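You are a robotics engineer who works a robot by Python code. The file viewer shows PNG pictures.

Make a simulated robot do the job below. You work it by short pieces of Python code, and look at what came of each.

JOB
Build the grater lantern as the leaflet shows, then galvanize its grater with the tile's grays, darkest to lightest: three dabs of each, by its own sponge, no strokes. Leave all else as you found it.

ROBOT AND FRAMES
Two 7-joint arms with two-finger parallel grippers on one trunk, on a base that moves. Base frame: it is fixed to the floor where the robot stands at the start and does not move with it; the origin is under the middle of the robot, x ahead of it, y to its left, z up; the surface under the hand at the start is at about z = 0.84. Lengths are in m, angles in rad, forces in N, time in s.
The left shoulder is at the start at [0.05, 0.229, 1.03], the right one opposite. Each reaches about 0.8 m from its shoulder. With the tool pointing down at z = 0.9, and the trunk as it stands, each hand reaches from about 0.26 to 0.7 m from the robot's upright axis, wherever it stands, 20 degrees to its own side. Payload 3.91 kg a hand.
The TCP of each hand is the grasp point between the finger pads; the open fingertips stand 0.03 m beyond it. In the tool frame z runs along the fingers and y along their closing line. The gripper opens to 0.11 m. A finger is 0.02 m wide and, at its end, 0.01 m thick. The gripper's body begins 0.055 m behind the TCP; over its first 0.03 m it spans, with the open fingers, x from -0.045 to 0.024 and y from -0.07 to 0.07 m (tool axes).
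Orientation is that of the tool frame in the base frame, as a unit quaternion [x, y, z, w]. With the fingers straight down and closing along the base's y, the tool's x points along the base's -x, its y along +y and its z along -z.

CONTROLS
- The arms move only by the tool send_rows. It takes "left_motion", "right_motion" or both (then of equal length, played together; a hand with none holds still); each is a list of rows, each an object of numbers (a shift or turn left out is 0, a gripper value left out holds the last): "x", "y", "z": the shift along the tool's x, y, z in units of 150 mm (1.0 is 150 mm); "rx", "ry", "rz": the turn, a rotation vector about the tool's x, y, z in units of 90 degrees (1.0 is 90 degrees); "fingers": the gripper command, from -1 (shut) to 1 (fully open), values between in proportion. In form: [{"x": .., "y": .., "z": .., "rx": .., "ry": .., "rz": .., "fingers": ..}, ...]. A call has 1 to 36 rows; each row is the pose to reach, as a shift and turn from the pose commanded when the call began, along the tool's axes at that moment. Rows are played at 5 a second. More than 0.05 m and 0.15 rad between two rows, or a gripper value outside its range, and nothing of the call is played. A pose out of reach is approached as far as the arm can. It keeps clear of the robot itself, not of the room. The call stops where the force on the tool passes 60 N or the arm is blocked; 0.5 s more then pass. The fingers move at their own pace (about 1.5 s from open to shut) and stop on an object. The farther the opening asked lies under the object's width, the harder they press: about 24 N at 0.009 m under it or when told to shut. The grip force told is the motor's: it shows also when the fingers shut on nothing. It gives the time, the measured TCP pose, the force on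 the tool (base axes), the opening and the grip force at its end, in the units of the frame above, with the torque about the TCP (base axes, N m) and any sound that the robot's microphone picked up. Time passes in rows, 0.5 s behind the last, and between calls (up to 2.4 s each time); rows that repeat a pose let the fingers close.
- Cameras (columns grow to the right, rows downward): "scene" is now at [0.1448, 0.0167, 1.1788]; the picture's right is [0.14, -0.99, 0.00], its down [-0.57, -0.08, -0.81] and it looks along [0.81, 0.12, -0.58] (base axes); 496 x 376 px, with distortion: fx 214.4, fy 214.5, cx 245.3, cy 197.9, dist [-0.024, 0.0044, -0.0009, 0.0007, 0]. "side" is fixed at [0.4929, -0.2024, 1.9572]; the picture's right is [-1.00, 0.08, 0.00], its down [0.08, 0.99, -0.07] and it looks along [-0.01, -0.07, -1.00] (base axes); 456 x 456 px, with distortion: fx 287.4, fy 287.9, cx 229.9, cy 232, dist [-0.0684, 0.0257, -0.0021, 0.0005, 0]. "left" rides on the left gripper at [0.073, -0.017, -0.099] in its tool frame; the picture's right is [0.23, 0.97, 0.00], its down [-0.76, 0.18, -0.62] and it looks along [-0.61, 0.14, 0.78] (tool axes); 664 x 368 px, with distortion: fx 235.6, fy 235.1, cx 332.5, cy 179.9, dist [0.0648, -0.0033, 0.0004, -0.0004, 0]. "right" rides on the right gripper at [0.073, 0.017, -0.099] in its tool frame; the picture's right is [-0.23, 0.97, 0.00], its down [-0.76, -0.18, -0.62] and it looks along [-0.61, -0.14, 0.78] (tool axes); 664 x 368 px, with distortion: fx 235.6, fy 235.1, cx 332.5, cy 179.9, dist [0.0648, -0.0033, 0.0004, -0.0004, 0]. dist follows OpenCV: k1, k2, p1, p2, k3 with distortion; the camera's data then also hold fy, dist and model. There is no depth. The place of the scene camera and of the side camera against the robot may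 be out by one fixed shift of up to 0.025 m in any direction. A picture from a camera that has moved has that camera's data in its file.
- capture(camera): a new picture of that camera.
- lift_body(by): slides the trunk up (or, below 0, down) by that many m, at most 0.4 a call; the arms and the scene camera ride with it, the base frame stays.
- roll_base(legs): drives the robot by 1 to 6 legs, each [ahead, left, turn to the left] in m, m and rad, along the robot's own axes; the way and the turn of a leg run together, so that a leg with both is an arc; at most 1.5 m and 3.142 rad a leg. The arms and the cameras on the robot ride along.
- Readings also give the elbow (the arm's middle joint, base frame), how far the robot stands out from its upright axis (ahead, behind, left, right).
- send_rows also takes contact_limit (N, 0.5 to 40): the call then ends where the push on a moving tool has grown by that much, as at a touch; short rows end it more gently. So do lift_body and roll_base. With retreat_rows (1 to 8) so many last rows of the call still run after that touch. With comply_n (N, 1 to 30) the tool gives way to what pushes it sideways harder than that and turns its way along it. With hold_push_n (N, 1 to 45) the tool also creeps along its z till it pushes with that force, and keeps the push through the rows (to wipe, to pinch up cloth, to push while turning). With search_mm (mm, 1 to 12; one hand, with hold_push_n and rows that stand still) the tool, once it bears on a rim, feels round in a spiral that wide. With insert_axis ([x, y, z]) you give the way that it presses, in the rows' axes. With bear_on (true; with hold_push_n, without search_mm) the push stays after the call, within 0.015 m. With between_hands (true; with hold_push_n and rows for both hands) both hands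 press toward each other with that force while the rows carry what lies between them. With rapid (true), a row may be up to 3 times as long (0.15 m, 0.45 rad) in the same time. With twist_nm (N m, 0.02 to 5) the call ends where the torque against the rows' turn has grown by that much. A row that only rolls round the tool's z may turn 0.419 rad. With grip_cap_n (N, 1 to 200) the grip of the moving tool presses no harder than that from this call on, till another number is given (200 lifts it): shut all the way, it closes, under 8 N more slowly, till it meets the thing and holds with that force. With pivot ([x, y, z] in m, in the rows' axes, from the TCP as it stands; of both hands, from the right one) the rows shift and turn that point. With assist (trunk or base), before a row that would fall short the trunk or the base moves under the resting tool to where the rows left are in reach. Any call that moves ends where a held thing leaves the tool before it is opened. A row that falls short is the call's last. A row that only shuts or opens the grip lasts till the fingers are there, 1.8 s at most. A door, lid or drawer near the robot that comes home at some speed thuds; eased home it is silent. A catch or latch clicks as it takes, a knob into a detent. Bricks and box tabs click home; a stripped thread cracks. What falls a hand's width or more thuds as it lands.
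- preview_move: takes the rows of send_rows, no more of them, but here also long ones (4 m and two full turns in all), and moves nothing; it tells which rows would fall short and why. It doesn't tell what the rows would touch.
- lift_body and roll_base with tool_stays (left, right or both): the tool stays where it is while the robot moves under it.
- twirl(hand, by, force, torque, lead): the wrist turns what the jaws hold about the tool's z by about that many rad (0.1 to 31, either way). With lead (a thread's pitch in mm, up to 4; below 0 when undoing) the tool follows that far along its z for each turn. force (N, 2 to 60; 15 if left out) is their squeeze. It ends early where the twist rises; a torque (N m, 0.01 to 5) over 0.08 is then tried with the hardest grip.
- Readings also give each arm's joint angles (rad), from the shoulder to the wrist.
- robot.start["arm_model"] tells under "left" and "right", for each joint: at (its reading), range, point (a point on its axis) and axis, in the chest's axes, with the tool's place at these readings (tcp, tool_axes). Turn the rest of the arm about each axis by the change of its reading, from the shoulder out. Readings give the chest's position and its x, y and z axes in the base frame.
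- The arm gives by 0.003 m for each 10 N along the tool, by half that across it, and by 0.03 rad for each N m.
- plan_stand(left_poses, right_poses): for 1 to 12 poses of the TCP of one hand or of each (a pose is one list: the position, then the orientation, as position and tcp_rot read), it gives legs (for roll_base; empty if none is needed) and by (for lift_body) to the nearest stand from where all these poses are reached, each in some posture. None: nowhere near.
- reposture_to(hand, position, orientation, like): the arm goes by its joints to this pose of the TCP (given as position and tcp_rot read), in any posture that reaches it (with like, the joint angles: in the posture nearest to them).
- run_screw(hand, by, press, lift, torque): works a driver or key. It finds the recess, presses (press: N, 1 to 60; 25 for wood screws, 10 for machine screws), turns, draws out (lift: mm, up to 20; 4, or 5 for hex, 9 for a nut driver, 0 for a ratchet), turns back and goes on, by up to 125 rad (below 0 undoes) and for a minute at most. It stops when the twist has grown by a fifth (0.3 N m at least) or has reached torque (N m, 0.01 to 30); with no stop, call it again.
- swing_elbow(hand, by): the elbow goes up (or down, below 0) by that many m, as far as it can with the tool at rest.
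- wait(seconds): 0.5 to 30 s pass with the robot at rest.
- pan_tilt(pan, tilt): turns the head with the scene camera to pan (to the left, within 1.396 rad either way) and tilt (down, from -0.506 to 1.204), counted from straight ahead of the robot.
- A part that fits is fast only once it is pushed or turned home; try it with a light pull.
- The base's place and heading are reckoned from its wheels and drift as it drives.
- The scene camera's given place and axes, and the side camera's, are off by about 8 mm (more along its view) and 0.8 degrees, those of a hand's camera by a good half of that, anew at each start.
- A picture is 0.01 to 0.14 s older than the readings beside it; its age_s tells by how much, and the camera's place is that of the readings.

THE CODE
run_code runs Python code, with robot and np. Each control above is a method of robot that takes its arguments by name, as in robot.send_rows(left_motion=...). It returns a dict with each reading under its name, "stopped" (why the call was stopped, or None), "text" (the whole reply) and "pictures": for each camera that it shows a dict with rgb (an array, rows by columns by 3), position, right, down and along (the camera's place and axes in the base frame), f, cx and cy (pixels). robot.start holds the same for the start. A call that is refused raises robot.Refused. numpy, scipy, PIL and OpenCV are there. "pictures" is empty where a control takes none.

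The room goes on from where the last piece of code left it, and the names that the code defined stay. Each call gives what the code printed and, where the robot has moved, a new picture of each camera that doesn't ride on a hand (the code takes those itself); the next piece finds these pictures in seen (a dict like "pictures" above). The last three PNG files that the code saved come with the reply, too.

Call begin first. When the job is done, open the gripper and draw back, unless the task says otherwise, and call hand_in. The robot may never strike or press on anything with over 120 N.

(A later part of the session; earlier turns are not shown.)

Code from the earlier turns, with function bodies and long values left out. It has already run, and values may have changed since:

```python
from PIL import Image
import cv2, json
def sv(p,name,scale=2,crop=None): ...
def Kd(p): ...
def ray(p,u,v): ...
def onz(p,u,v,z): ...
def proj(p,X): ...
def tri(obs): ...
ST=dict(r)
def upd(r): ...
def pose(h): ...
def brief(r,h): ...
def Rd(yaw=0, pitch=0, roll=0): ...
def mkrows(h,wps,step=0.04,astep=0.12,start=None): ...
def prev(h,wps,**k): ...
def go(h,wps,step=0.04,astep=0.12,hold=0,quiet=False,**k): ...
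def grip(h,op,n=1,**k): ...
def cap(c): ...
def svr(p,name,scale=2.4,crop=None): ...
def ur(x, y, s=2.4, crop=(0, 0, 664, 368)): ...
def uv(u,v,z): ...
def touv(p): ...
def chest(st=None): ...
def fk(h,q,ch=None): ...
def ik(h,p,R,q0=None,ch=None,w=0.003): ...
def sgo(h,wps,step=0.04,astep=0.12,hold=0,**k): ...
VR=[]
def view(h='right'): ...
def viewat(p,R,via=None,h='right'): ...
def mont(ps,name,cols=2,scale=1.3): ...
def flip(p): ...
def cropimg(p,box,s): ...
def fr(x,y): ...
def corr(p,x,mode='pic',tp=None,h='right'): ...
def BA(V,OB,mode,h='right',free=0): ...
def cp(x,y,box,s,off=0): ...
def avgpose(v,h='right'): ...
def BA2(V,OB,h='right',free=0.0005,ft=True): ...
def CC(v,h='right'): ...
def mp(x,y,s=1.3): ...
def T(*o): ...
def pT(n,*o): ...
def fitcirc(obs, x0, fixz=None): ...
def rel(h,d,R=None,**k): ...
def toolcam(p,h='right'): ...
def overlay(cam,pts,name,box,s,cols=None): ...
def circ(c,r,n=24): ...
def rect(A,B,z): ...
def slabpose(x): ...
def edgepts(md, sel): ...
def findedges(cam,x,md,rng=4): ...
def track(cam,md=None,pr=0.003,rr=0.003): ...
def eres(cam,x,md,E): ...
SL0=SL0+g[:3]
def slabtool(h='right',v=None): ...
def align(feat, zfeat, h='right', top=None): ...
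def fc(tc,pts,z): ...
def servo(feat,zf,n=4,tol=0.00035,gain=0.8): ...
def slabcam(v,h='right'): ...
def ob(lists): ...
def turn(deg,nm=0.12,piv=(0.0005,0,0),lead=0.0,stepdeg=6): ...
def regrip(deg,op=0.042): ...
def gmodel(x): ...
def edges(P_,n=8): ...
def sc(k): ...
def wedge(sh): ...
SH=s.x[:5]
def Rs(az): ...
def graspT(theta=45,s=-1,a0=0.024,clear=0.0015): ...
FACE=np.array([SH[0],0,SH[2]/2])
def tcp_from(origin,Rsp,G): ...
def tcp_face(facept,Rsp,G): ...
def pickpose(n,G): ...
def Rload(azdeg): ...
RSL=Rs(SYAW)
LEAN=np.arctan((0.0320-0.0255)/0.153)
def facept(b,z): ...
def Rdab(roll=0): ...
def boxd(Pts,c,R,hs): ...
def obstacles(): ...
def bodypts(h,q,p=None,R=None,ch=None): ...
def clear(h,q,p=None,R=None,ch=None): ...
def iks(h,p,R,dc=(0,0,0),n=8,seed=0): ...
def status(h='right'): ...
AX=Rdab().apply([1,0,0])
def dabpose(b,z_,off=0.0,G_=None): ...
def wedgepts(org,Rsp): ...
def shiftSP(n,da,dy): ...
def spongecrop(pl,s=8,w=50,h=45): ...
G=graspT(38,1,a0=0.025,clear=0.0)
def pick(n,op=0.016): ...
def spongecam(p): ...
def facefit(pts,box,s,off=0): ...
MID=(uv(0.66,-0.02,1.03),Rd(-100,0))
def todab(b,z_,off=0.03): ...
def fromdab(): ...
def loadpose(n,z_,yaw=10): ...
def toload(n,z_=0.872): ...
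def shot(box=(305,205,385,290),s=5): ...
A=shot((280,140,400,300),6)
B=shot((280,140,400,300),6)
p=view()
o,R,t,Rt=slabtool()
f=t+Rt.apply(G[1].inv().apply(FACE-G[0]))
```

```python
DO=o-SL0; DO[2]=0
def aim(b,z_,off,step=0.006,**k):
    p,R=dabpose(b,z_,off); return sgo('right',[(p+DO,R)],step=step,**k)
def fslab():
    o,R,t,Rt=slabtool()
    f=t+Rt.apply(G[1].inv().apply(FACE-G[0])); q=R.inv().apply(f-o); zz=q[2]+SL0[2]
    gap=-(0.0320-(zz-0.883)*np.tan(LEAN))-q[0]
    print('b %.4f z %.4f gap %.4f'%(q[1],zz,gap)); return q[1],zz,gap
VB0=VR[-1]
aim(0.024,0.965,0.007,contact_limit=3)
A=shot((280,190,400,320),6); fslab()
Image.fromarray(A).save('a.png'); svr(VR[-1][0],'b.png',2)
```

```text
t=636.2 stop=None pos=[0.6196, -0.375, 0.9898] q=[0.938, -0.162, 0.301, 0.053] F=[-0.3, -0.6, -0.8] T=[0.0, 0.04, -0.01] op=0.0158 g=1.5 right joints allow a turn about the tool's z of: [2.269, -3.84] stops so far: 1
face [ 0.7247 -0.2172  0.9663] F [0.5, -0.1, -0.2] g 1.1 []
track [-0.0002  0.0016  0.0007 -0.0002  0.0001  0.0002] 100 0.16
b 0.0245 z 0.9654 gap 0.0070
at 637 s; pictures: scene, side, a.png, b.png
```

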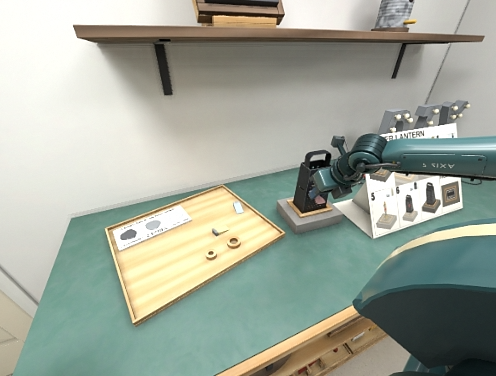

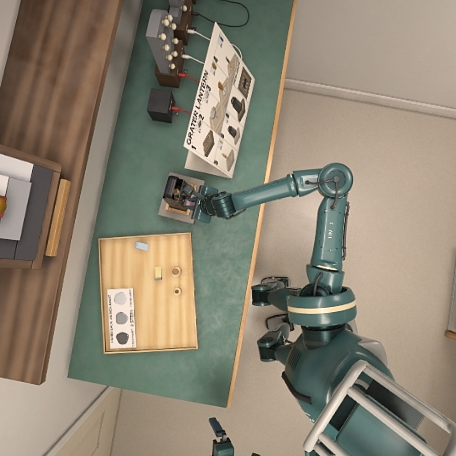

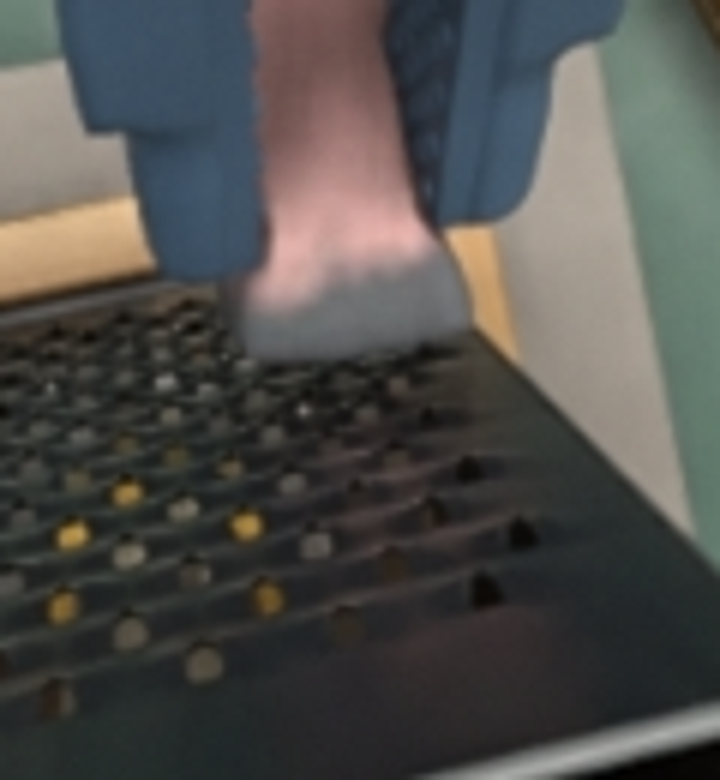

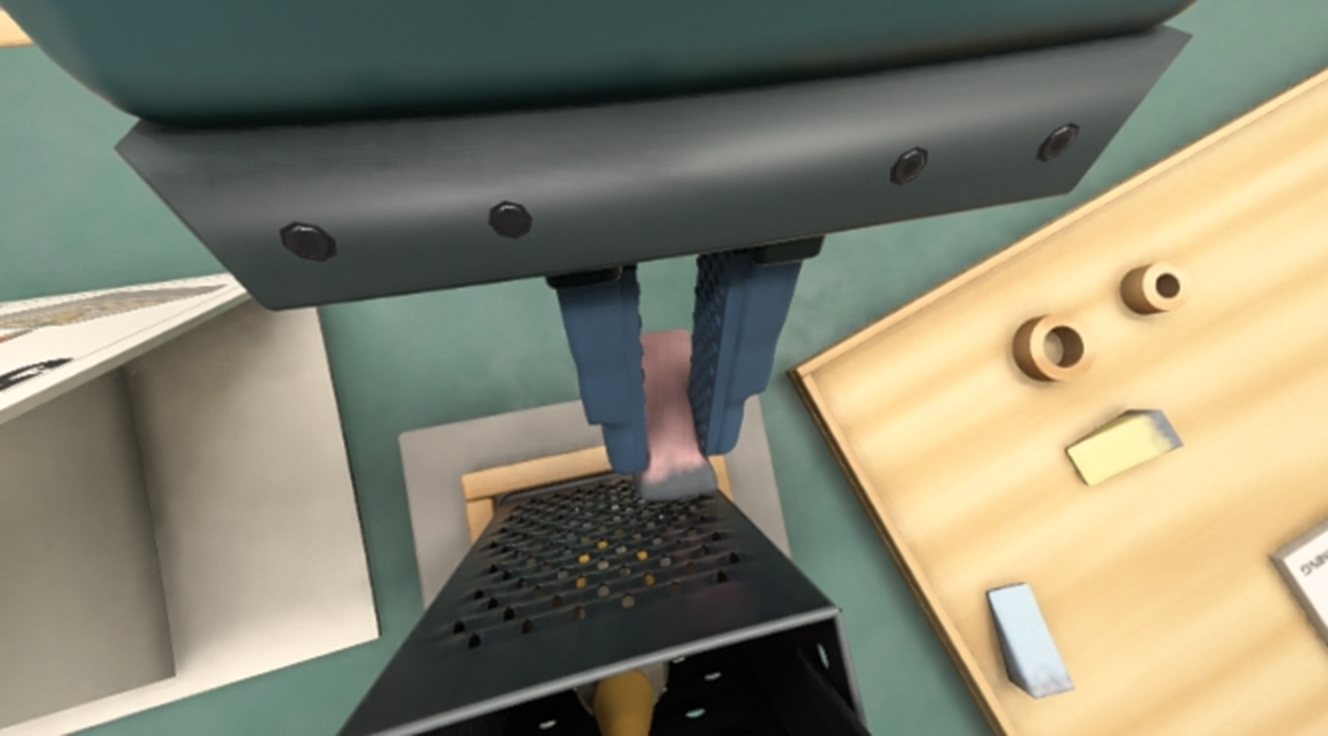

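```python
r0=upd(robot.wait(seconds=1.0)); F0=np.array(r0['right_wrist_force']); print('F0',F0)
aim(0.024,0.965,-0.003,step=0.002,contact_limit=3,hold=3)
print('Fax',(np.array(ST['right_wrist_force'])-F0)@AX)
p=cap('right'); VR.append((p,pose('right'))); A=cropimg(p,(280,190,400,320),6); vin=VR[-1]
aim(0.024,0.965,0.03,step=0.006)
p=view(); B=cropimg(p,(280,190,400,320),6)
fslab()
VR.append(vin); fslab(); VR.pop()
Image.fromarray(np.hstack([A,B])).save('a.png')
Image.fromarray(np.hstack([cropimg(VB0[0],(280,230,440,368),5),cropimg(p,(280,230,440,368),5)])).save('b.png')
```

```text
F0 [ 0.8 -0.4  0.2]
t=640.1 stop=None pos=[0.6306, -0.3794, 0.9894] q=[0.938, -0.162, 0.301, 0.053] F=[-1.9, 1.0, 0.3] T=[0.02, 0.04, -0.01] op=0.0159 g=1.4 right joints allow a turn about the tool's z of: [2.269, -3.665] stops so far: 1
Fax -3.014305088514295
t=641.6 stop=None pos=[0.6018, -0.3674, 0.9869] q=[0.938, -0.162, 0.301, 0.053] F=[-0.8, 1.0, 0.3] T=[0.0, -0.03, 0.0] op=0.0158 g=1.2 right joints allow a turn about the tool's z of: [2.269, -5.061] stops so far: 1
track [ 0.0003  0.0016 -0.0011 -0.0002  0.0002 -0.0004] 121 0.17
b 0.0250 z 0.9651 gap 0.0271
track [-0.0001  0.0009  0.0007 -0.0001  0.     -0.0001] 76 0.17
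b 0.0245 z 0.9650 gap -0.0045
at 642 s; pictures: scene, side, a.png, b.png
```

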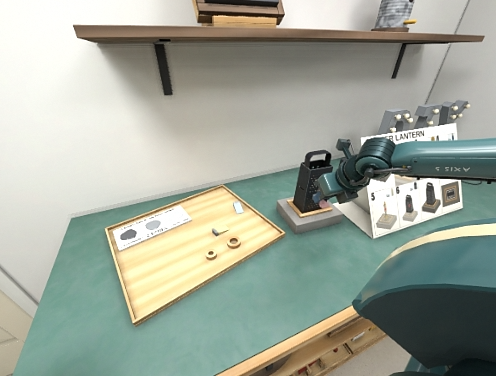

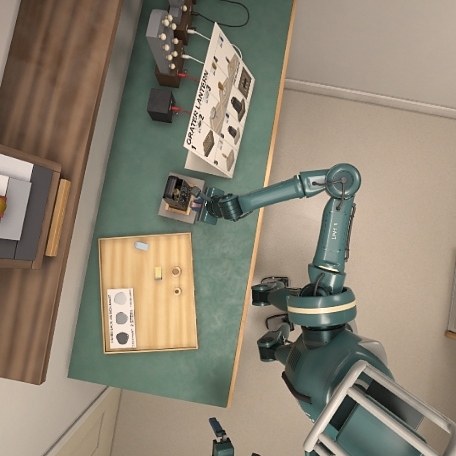

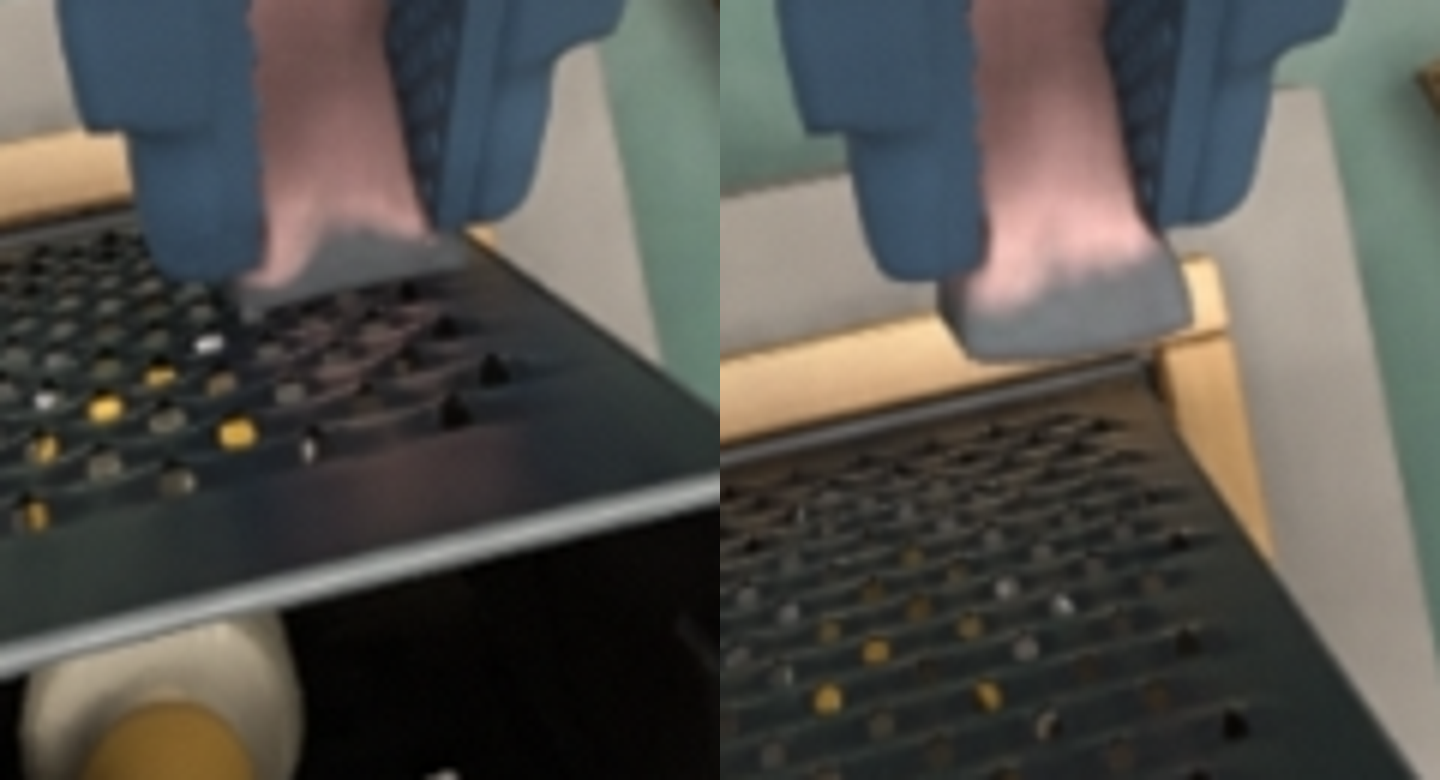

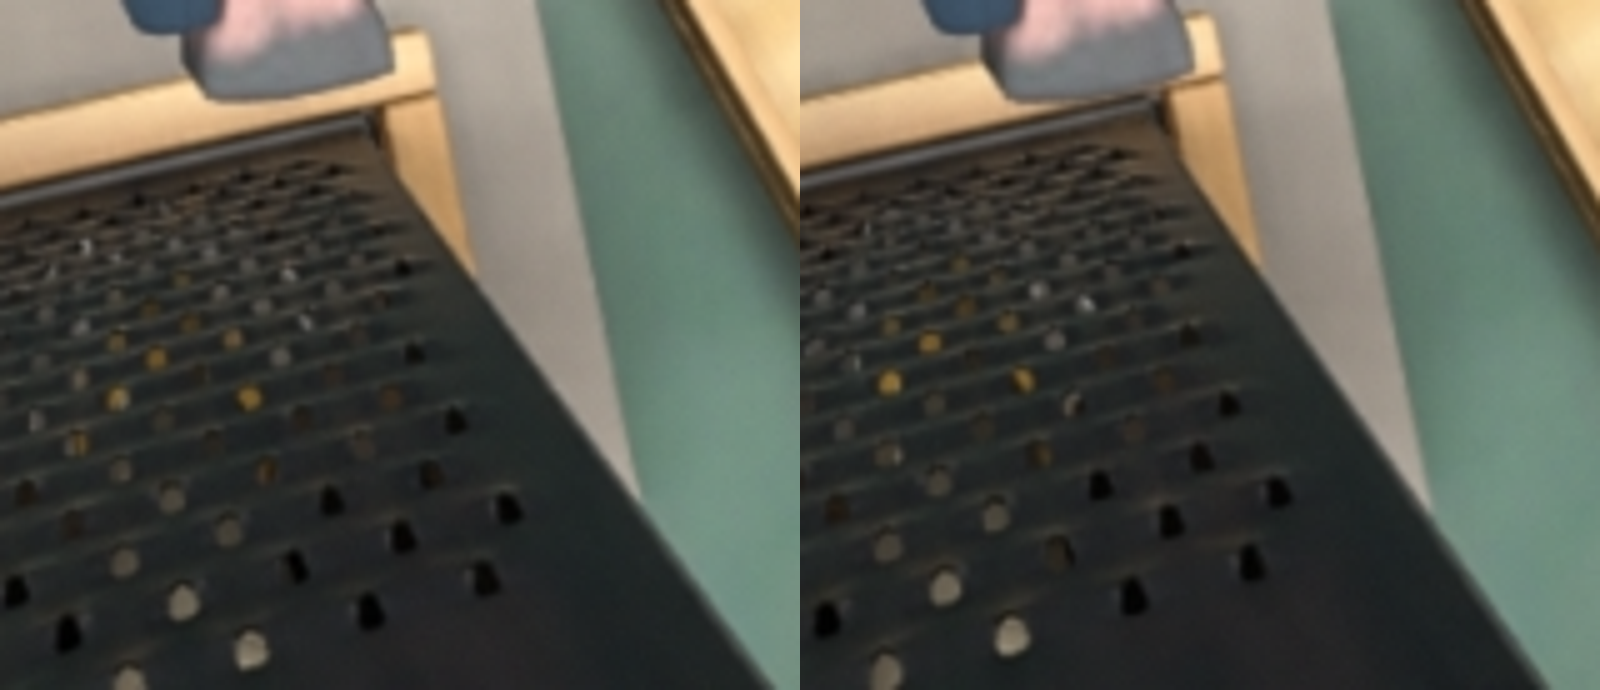

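```python
def rect(v,h='right',s=5,cam=None):
    c=cam or slabcam(v,h)
    bs=np.arange(0.048,-0.048,-0.001/s); zs=np.arange(1.04,0.885,-0.001/s)
    B_,Z_=np.meshgrid(bs,zs)
    P=SL0+RSL.apply(np.c_[-(0.0320-(Z_.ravel()-0.883)*np.tan(LEAN)),B_.ravel(),Z_.ravel()-SL0[2]])
    q=proj(c,P).astype(np.float32)
    return cv2.remap(np.asarray(c['rgb']).astype(np.uint8),q[:,0].reshape(B_.shape),q[:,1].reshape(B_.shape),cv2.INTER_CUBIC)
def gam(a,g=0.55): return (255*(np.asarray(a)/255.)**g).astype(np.uint8)
V1=VR[-1]
a0=rect(VB0); a1=rect(V1)
Image.fromarray(gam(np.hstack([a0,a1]))).save('a.png')
```

```text
Traceback (most recent call last):
  File "code31", line 11, in edgepts
    R_=rect(md['Ao'],md['Bo'],md['hf']*top) if kind==0 else rect(md['Ai'],md['Bi'],md['hf']*top) if kind==1 else rect(md['As'],md['Bs'],-0.039*(1-top))
       ~~~~^^^^^^^^^^^^^^^^^^^^^^^^^^^^^^^^
  File "code114", line 2, in rect
    c=cam or slabcam(v,h)
             ~~~~~~~^^^^^
  File "code52", line 3, in slabcam
    c=CC(v,h); x,E,rms=track(c,pr=0.003,rr=0.0015); D=Rot.from_rotvec(x[3:]).inv(); q=dict(c)
  File "code25", line 3, in CC
    return corr(v[0],CAL[h],'tcp',avgpose(v,h),h)
                ~^^^
IndexError: invalid index to scalar variable.
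at 642 s; pictures: none, as the robot has not moved
```

```python
unwarp=rect
def rect(A,B,z): return np.array([[-A,B,z],[A,B,z],[A,-B,z],[-A,-B,z]])
a0=unwarp(VB0); a1=unwarp(V1)
Image.fromarray(gam(np.hstack([a0,a1]))).save('a.png')
Image.fromarray(gam(cropimg(seen['scene'] if 'scene' in seen else cap('scene'),(280,140,360,230),10))).save('b.png')
```

```text
at 642 s; pictures: a.png, b.png
```

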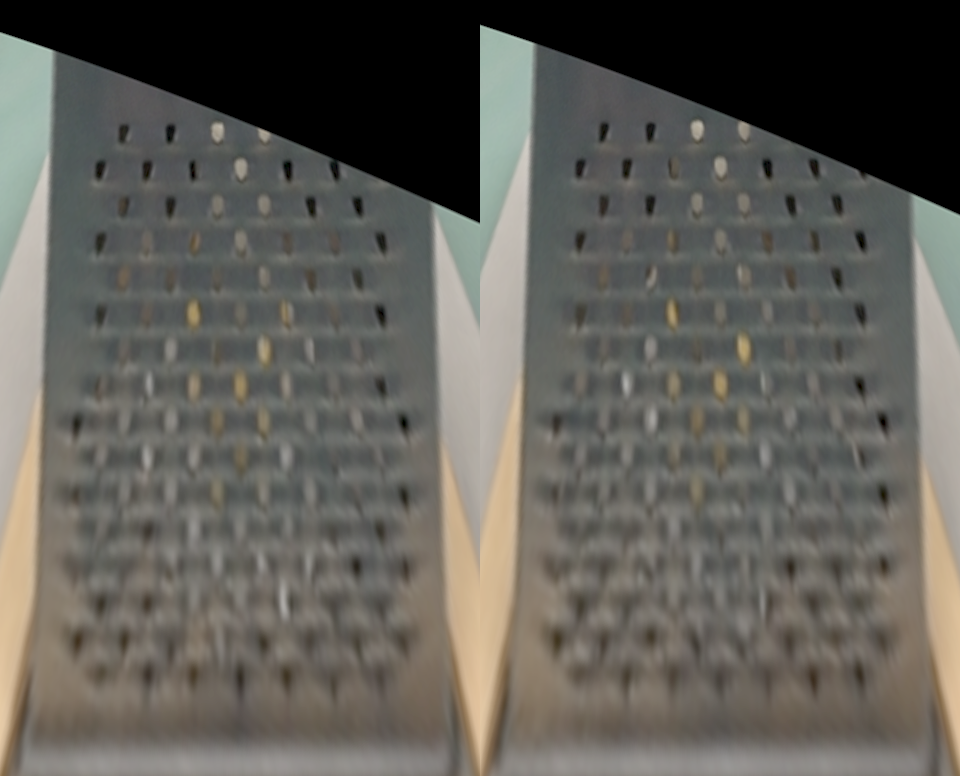

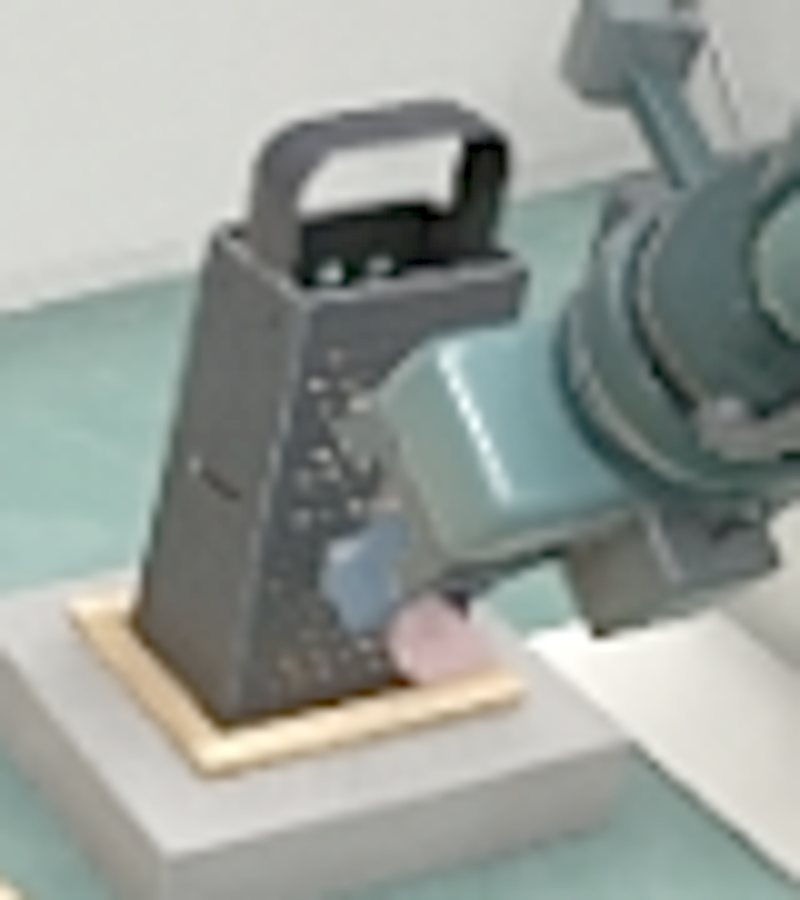

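```python
fromdab()
LOOK=(uv(0.665,-0.17,0.985),Rd(-25,35))
sgo('right',[(uv(0.64,-0.13,1.02),Rd(-40,15)),LOOK],step=0.025); status()
p=view(); V2=VR[-1]
svr(p,'a.png',2)
Image.fromarray(gam(unwarp(V2,cam=CC(V2)))).save('b.png')
```

```text
t=649.2 stop=None pos=[0.6055, -0.3263, 0.9868] q=[0.205, 0.931, -0.067, 0.295] F=[-0.3, -0.8, -0.1] T=[-0.04, 0.03, 0.02] op=0.0158 g=1.1 right joints allow a turn about the tool's z of: [5.236, -0.873] stops so far: 1
  q [1.047, 1.885, -1.285, 2.185, -2.11, 0.923, -2.103] elbow [ 0.306  -0.2967  1.2225] clear [(0.063, 'body', 'lantern'), (0.103, 'wrist', 'lantern'), (0.128, 'body', 'leaflet')]
at 650 s; pictures: scene, side, a.png, b.png
```

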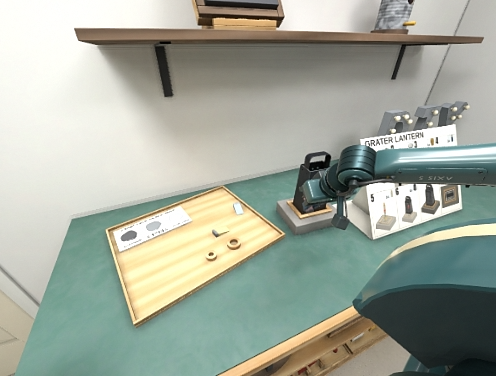

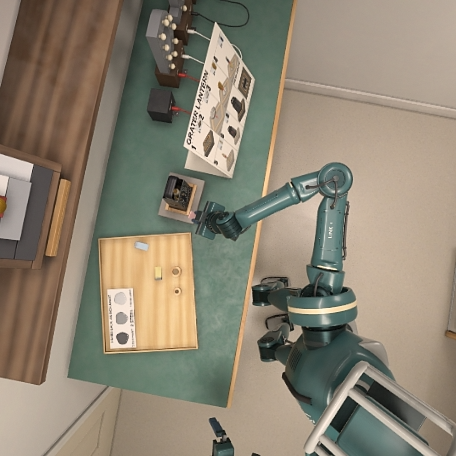

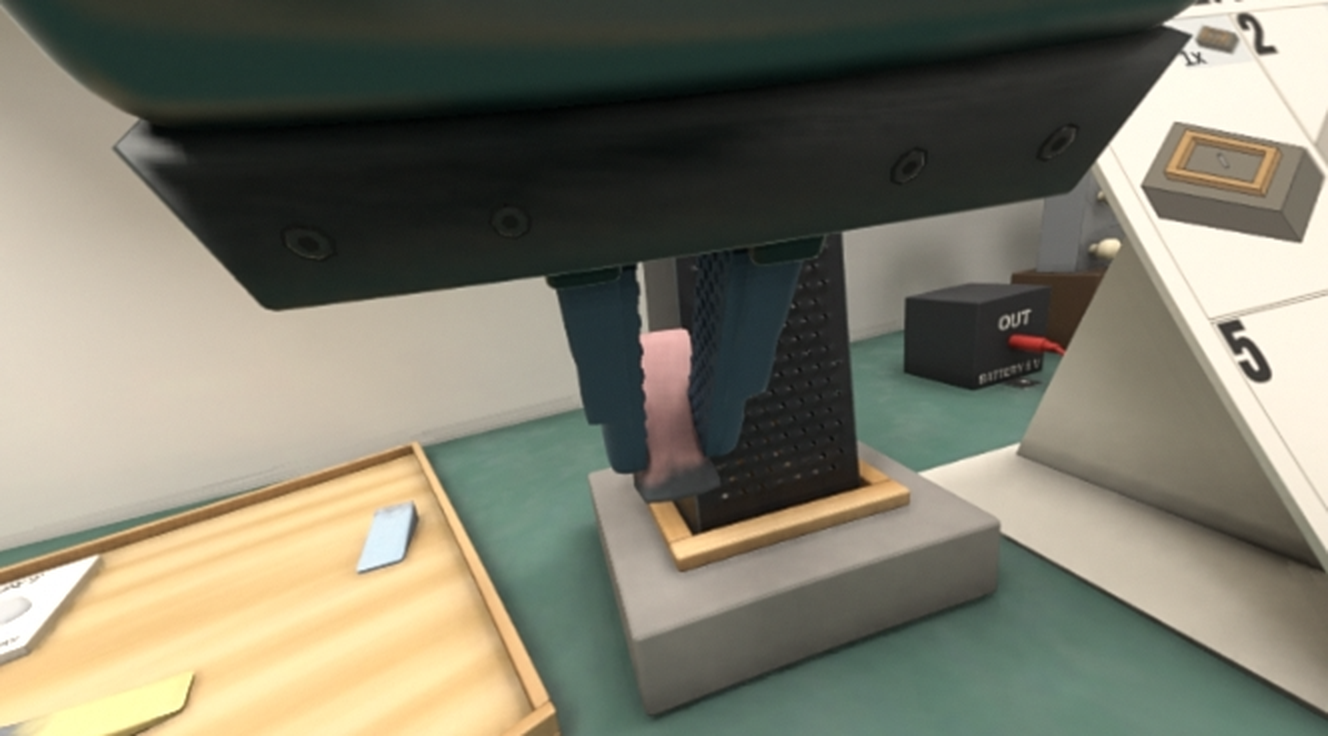

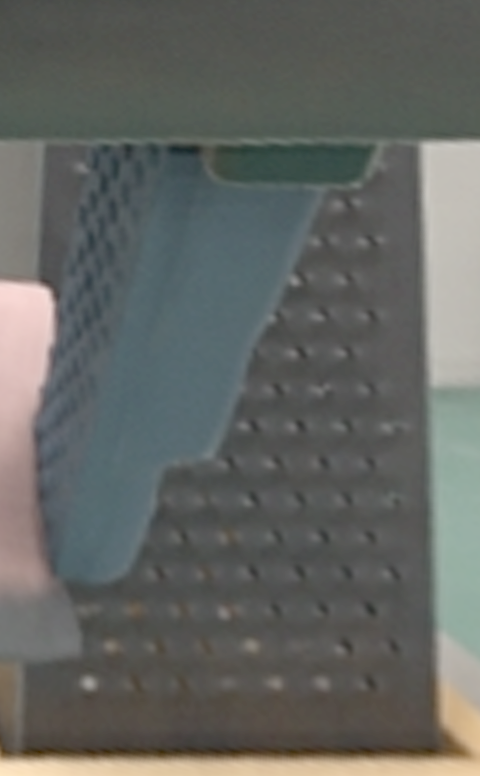

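```python
LOOK=(uv(0.685,-0.125,0.985),Rd(0,38))
sgo('right',[LOOK],step=0.02); status()
p=view(); V2=VR[-1]
svr(p,'a.png',2)
Image.fromarray(gam(unwarp(V2,cam=CC(V2)))).save('b.png')
```

```text
t=651.0 stop=None pos=[0.6328, -0.2875, 0.985] q=[0.0, 0.945, -0.001, 0.327] F=[0.0, -1.0, -0.2] T=[0.0, -0.04, -0.04] op=0.0158 g=0.4 right joints allow a turn about the tool's z of: [5.585, -0.349] stops so far: 1
  q [1.0, 1.854, -1.264, 2.135, -1.911, 0.675, -2.601] elbow [ 0.3188 -0.2968  1.2168] clear [(0.045, 'body', 'lantern'), (0.094, 'wrist', 'lantern'), (0.129, 'fore', 'lantern')]
at 651 s; pictures: scene, side, a.png, b.png
```

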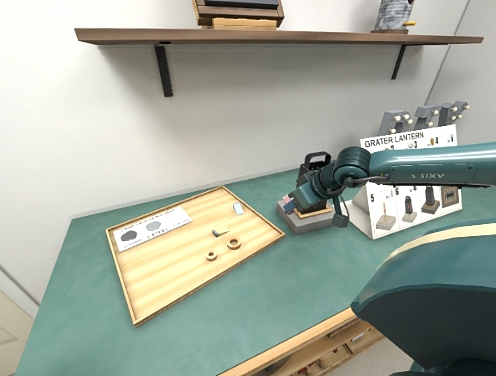

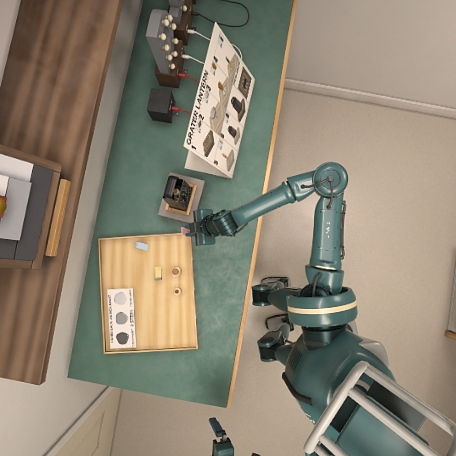

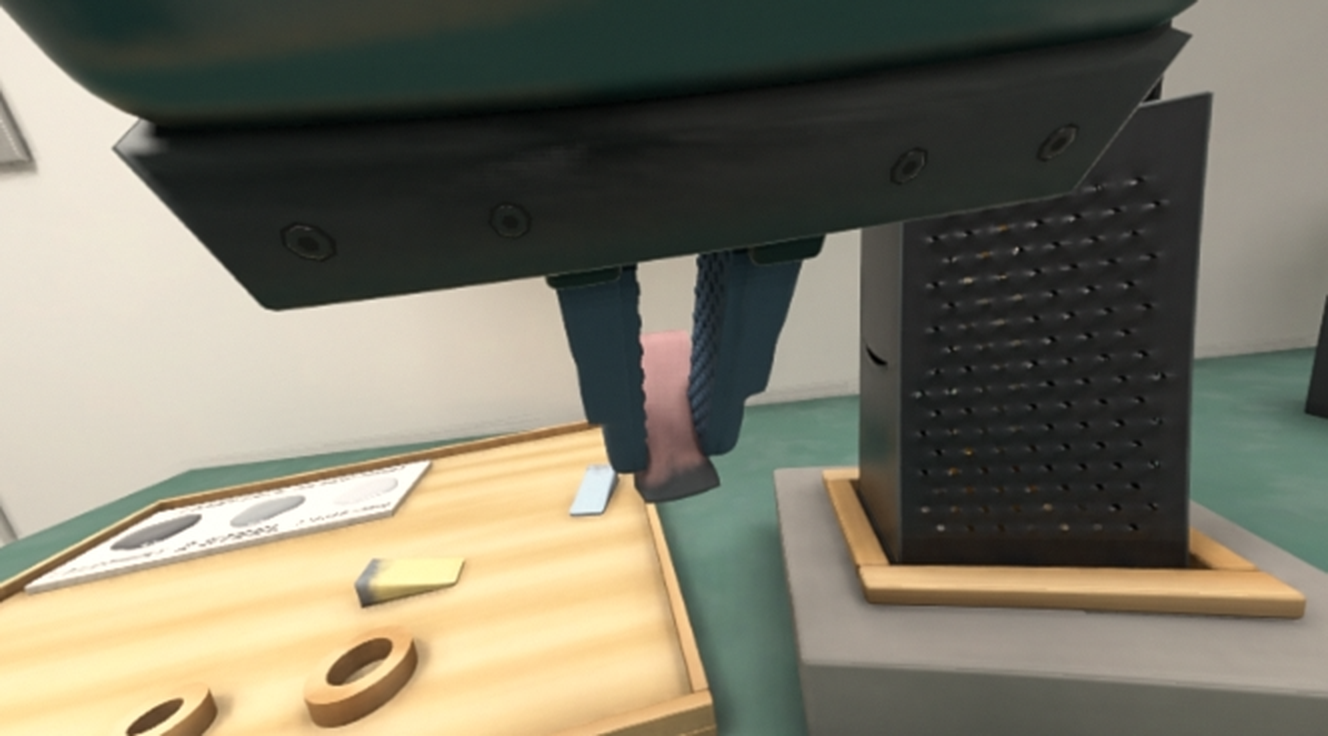

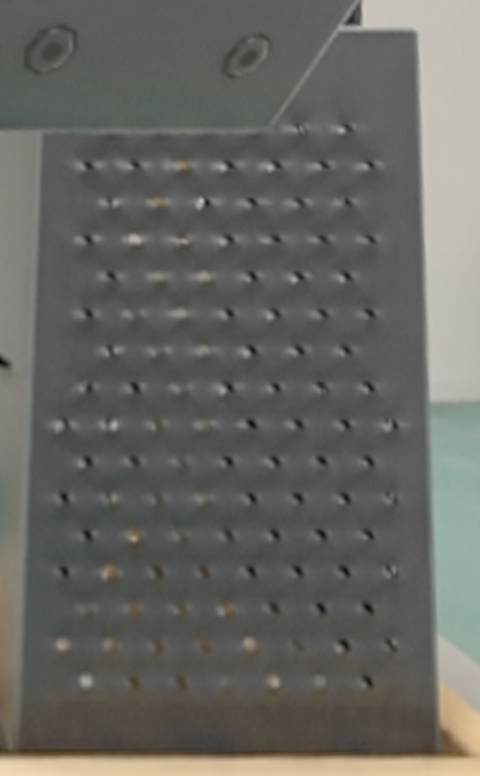

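```python
print(touv(pose('left')[0]), pose('left')[1].as_quat())
print(FACE,SH)
LT=uv(0.66,0.27,0.99); hd=np.radians(-50); dirh=np.array([np.cos(hd),np.sin(hd),0])
fp=LT+dirh*0.07+[0,0,-0.012]
pR,RR=tcp_face(fp,Rs(130),G)
print(touv(pR),(RR*Rd(-50,-38).inv()).magnitude())
print(robot.preview_move(right_motion=mkrows('right',[(uv(0.66,-0.05,1.03),Rd(-20,10)),(pR+[0,0,0.03],Rd(-40,-20)),(pR,RR)],0.03,0.12))['text'])
print(robot.preview_move(left_motion=mkrows('left',[(uv(0.56,0.38,1.06),Rd(-40,30)),(LT,Rd(-50,35))],0.03,0.12))['text'])
```

```text
[0.5024 0.4907 1.1014] [ 0.07    0.9818 -0.012   0.176 ]
[0.0485 0.     0.0079] [0.0485 0.0237 0.0158 0.0023 0.0001]
[0.7211 0.2626 0.9999] 2.067365828815642
right hand would fall short: row 27, 28, 29, 30, 31, 32 (row 27: joint 6, 7 at its end (1 is at the shoulder); short by 0.002 m and 0.122 rad; another posture of the arm reaches the last pose; with assist the robot looks for a place from which the rows are in reach)
every row is in reach
at 651 s; pictures: scene, side
```

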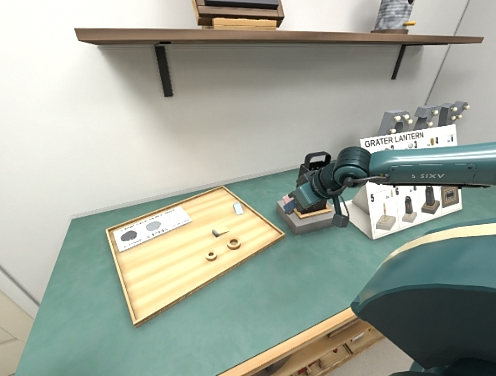

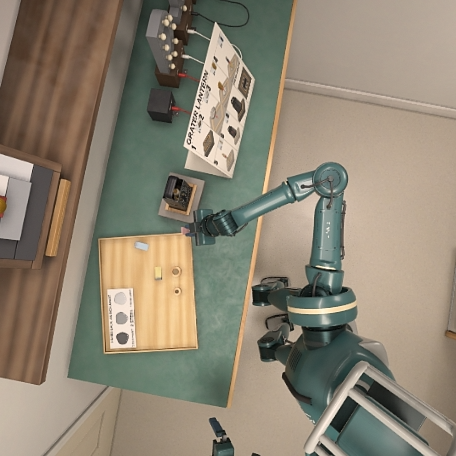

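```python
for hdg,fpuv in [(-60,(0.70,0.15,0.99)),(-75,(0.70,0.15,0.99)),(-90,(0.68,0.15,0.99)),(-90,(0.62,0.12,0.99))]:
    hd=np.radians(hdg); dirh=np.array([np.cos(hd),np.sin(hd),0]); fp=uv(*fpuv); LT=fp-dirh*0.07+[0,0,0.012]
    pR,RR=tcp_face(fp,Rs(hd+np.pi),G)
    print(hdg,fpuv,touv(pR),touv(LT))
    print(' R',robot.preview_move(right_motion=mkrows('right',[(uv(0.66,-0.05,1.03),Rd(-20,10)),(pR,RR)],0.03,0.12))['text'][:200])
    print(' L',robot.preview_move(left_motion=mkrows('left',[(uv(0.56,0.38,1.06),Rd(-40,30)),(LT,Rd(hdg,35))],0.03,0.12))['text'][:200])
```

```text
-60 (0.7, 0.15, 0.99) [0.7237 0.1255 1.0119] [0.6514 0.2004 1.002 ]
 R every row is in reach
 L every row is in reach
-75 (0.7, 0.15, 0.99) [0.7165 0.1202 1.0119] [0.6661 0.2112 1.002 ]
 R every row is in reach
 L left hand would fall short: row 12 (row 12: joint 7 at its end (1 is at the shoulder); short by 0.022 m and 0.07 rad; another posture of the arm reaches the last pose; with assist the robot looks for 
-90 (0.68, 0.15, 0.99) [0.6882 0.1169 1.0119] [0.6631 0.2179 1.002 ]
 R every row is in reach
 L left hand would fall short: row 11, 12, 13 (row 11: joint 7 at its end (1 is at the shoulder); short by 0.025 m and 0.105 rad; another posture of the arm reaches the last pose; with assist the robot l
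-90 (0.62, 0.12, 0.99) [0.6282 0.0869 1.0119] [0.6031 0.1879 1.002 ]
 R every row is in reach
 L left hand would fall short: row 12, 13 (row 12: joint 7 at its end (1 is at the shoulder); short by 0.02 m and 0.087 rad; another posture of the arm reaches the last pose; with assist the robot looks
at 651 s; pictures: scene, side
```

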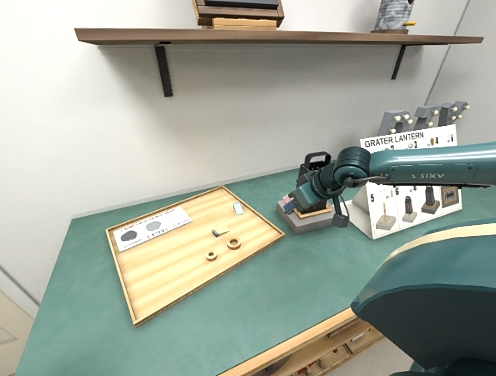

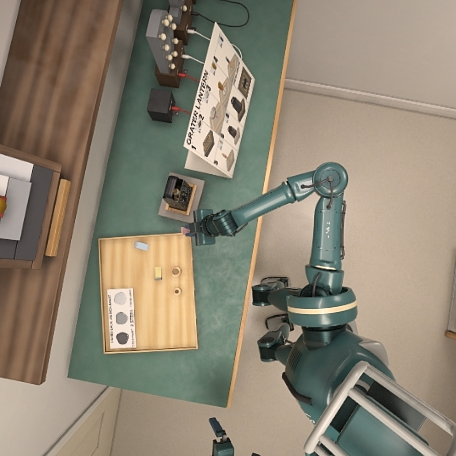

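```python
hdg=-60; hd=np.radians(hdg); dirh=np.array([np.cos(hd),np.sin(hd),0]); fp=uv(0.70,0.15,0.99); LT=fp-dirh*0.075+[0,0,0.012]
SHOWR=tcp_face(fp,Rs(hd+np.pi),G); SHOWL=(LT,Rd(hdg,35)); LPARK=pose('left')
sgo('right',[(uv(0.66,-0.05,1.03),Rd(-20,10)),SHOWR],step=0.03); status()
sgo('left',[(uv(0.56,0.38,1.06),Rd(-40,30)),SHOWL],step=0.03,contact_limit=None) if False else sgo('left',[(uv(0.56,0.38,1.06),Rd(-40,30)),SHOWL],step=0.03)
pl=view('left'); svr(pl,'a.png',2)
FS0=spongecrop(pl,10,40,36); Image.fromarray(FS0).save('b.png')
```

```text
t=654.7 stop=None pos=[0.7331, -0.052, 1.0123] q=[0.472, 0.818, 0.162, -0.286] F=[0.3, -0.5, 0.0] T=[-0.04, 0.0, 0.0] op=0.0158 g=1.3 right joints allow a turn about the tool's z of: [4.712, -1.396] stops so far: 1
  q [1.19, 0.744, -0.944, 1.234, -1.271, 1.838, -1.524] elbow [ 0.5616 -0.1187  1.0969] clear [(0.12, 'fore', 'lantern'), (0.13, 'upper', 'lantern'), (0.147, 'fore', 'shelf')]
t=657.7 stop=None pos=[0.6771, 0.0412, 1.0006] q=[0.475, 0.827, -0.149, 0.26] F=[-0.1, 0.5, 0.1] T=[0.02, 0.05, -0.01] op=0.1099 g=0.1 left joints allow a turn about the tool's z of: [0.349, -6.283] stops so far: 1
at 658 s; pictures: scene, side, a.png, b.png
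```

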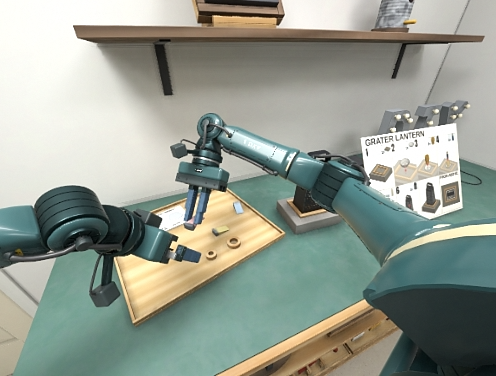

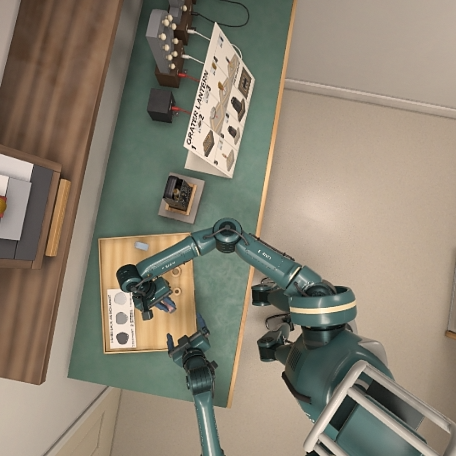

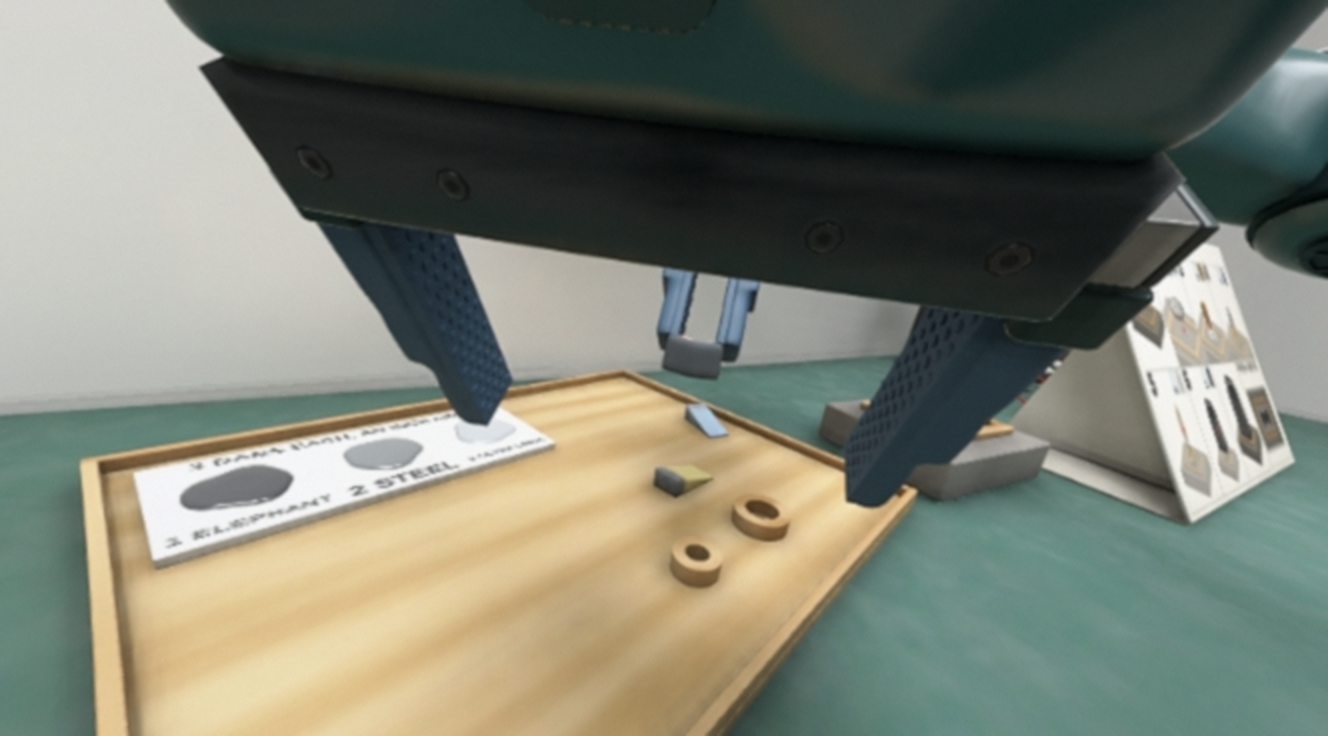

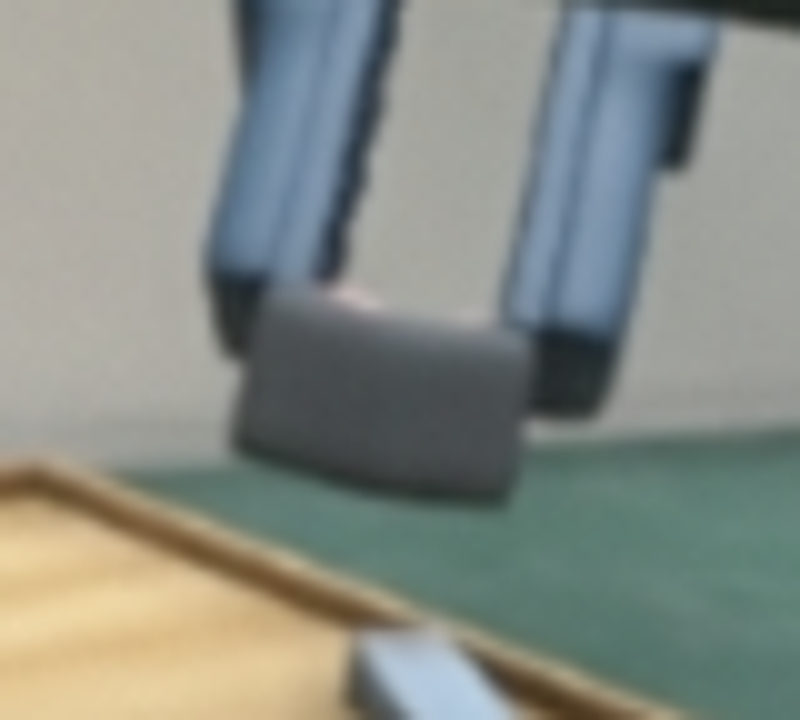

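```python
LWAIT=(uv(0.54,0.44,1.08),Rd(-35,28))
sgo('left',[LWAIT],step=0.03)
toload('pink',0.872)
def face_to(n,z_,yaw=10,step=0.002,**k):
    p,R=loadpose(n,z_,yaw); return sgo('right',[(p,R)],step=step,**k)
ims=[shot((290,200,400,300),6)]
face_to('pink',0.862,contact_limit=4,quiet=True); ims.append(shot((290,200,400,300),6))
Image.fromarray(np.hstack(ims)).save('a.png'); svr(VR[-1][0],'b.png',2)
```

```text
t=660.7 stop=None pos=[0.6321, 0.2965, 1.081] q=[0.294, 0.925, -0.074, 0.231] F=[0.3, 0.0, 0.3] T=[-0.02, 0.04, -0.02] op=0.1099 g=0.1 left joints allow a turn about the tool's z of: [0.524, -5.411] stops so far: 1
t=665.6 stop=None pos=[0.9247, 0.0857, 0.9069] q=[-0.077, 0.894, 0.037, 0.439] F=[-0.7, 0.4, -0.3] T=[0.01, 0.01, -0.07] op=0.0158 g=1.6 right joints allow a turn about the tool's z of: [5.585, -1.745] stops so far: 1
  q [1.206, 0.37, -1.449, 1.155, -2.63, 0.777, -2.117] elbow [ 0.5783 -0.0045  1.0766] clear [(0.026, 'cam', 'table'), (0.064, 'body', 'table'), (0.086, 'wrist', 'table')]
face [0.8965 0.3151 0.8729] F [-0.4, -0.3, -0.4] g 0.5 []
face [0.8969 0.3159 0.8619] F [-0.1, -0.1, -0.1] g 1.1 []
at 669 s; pictures: scene, side, a.png, b.png
```

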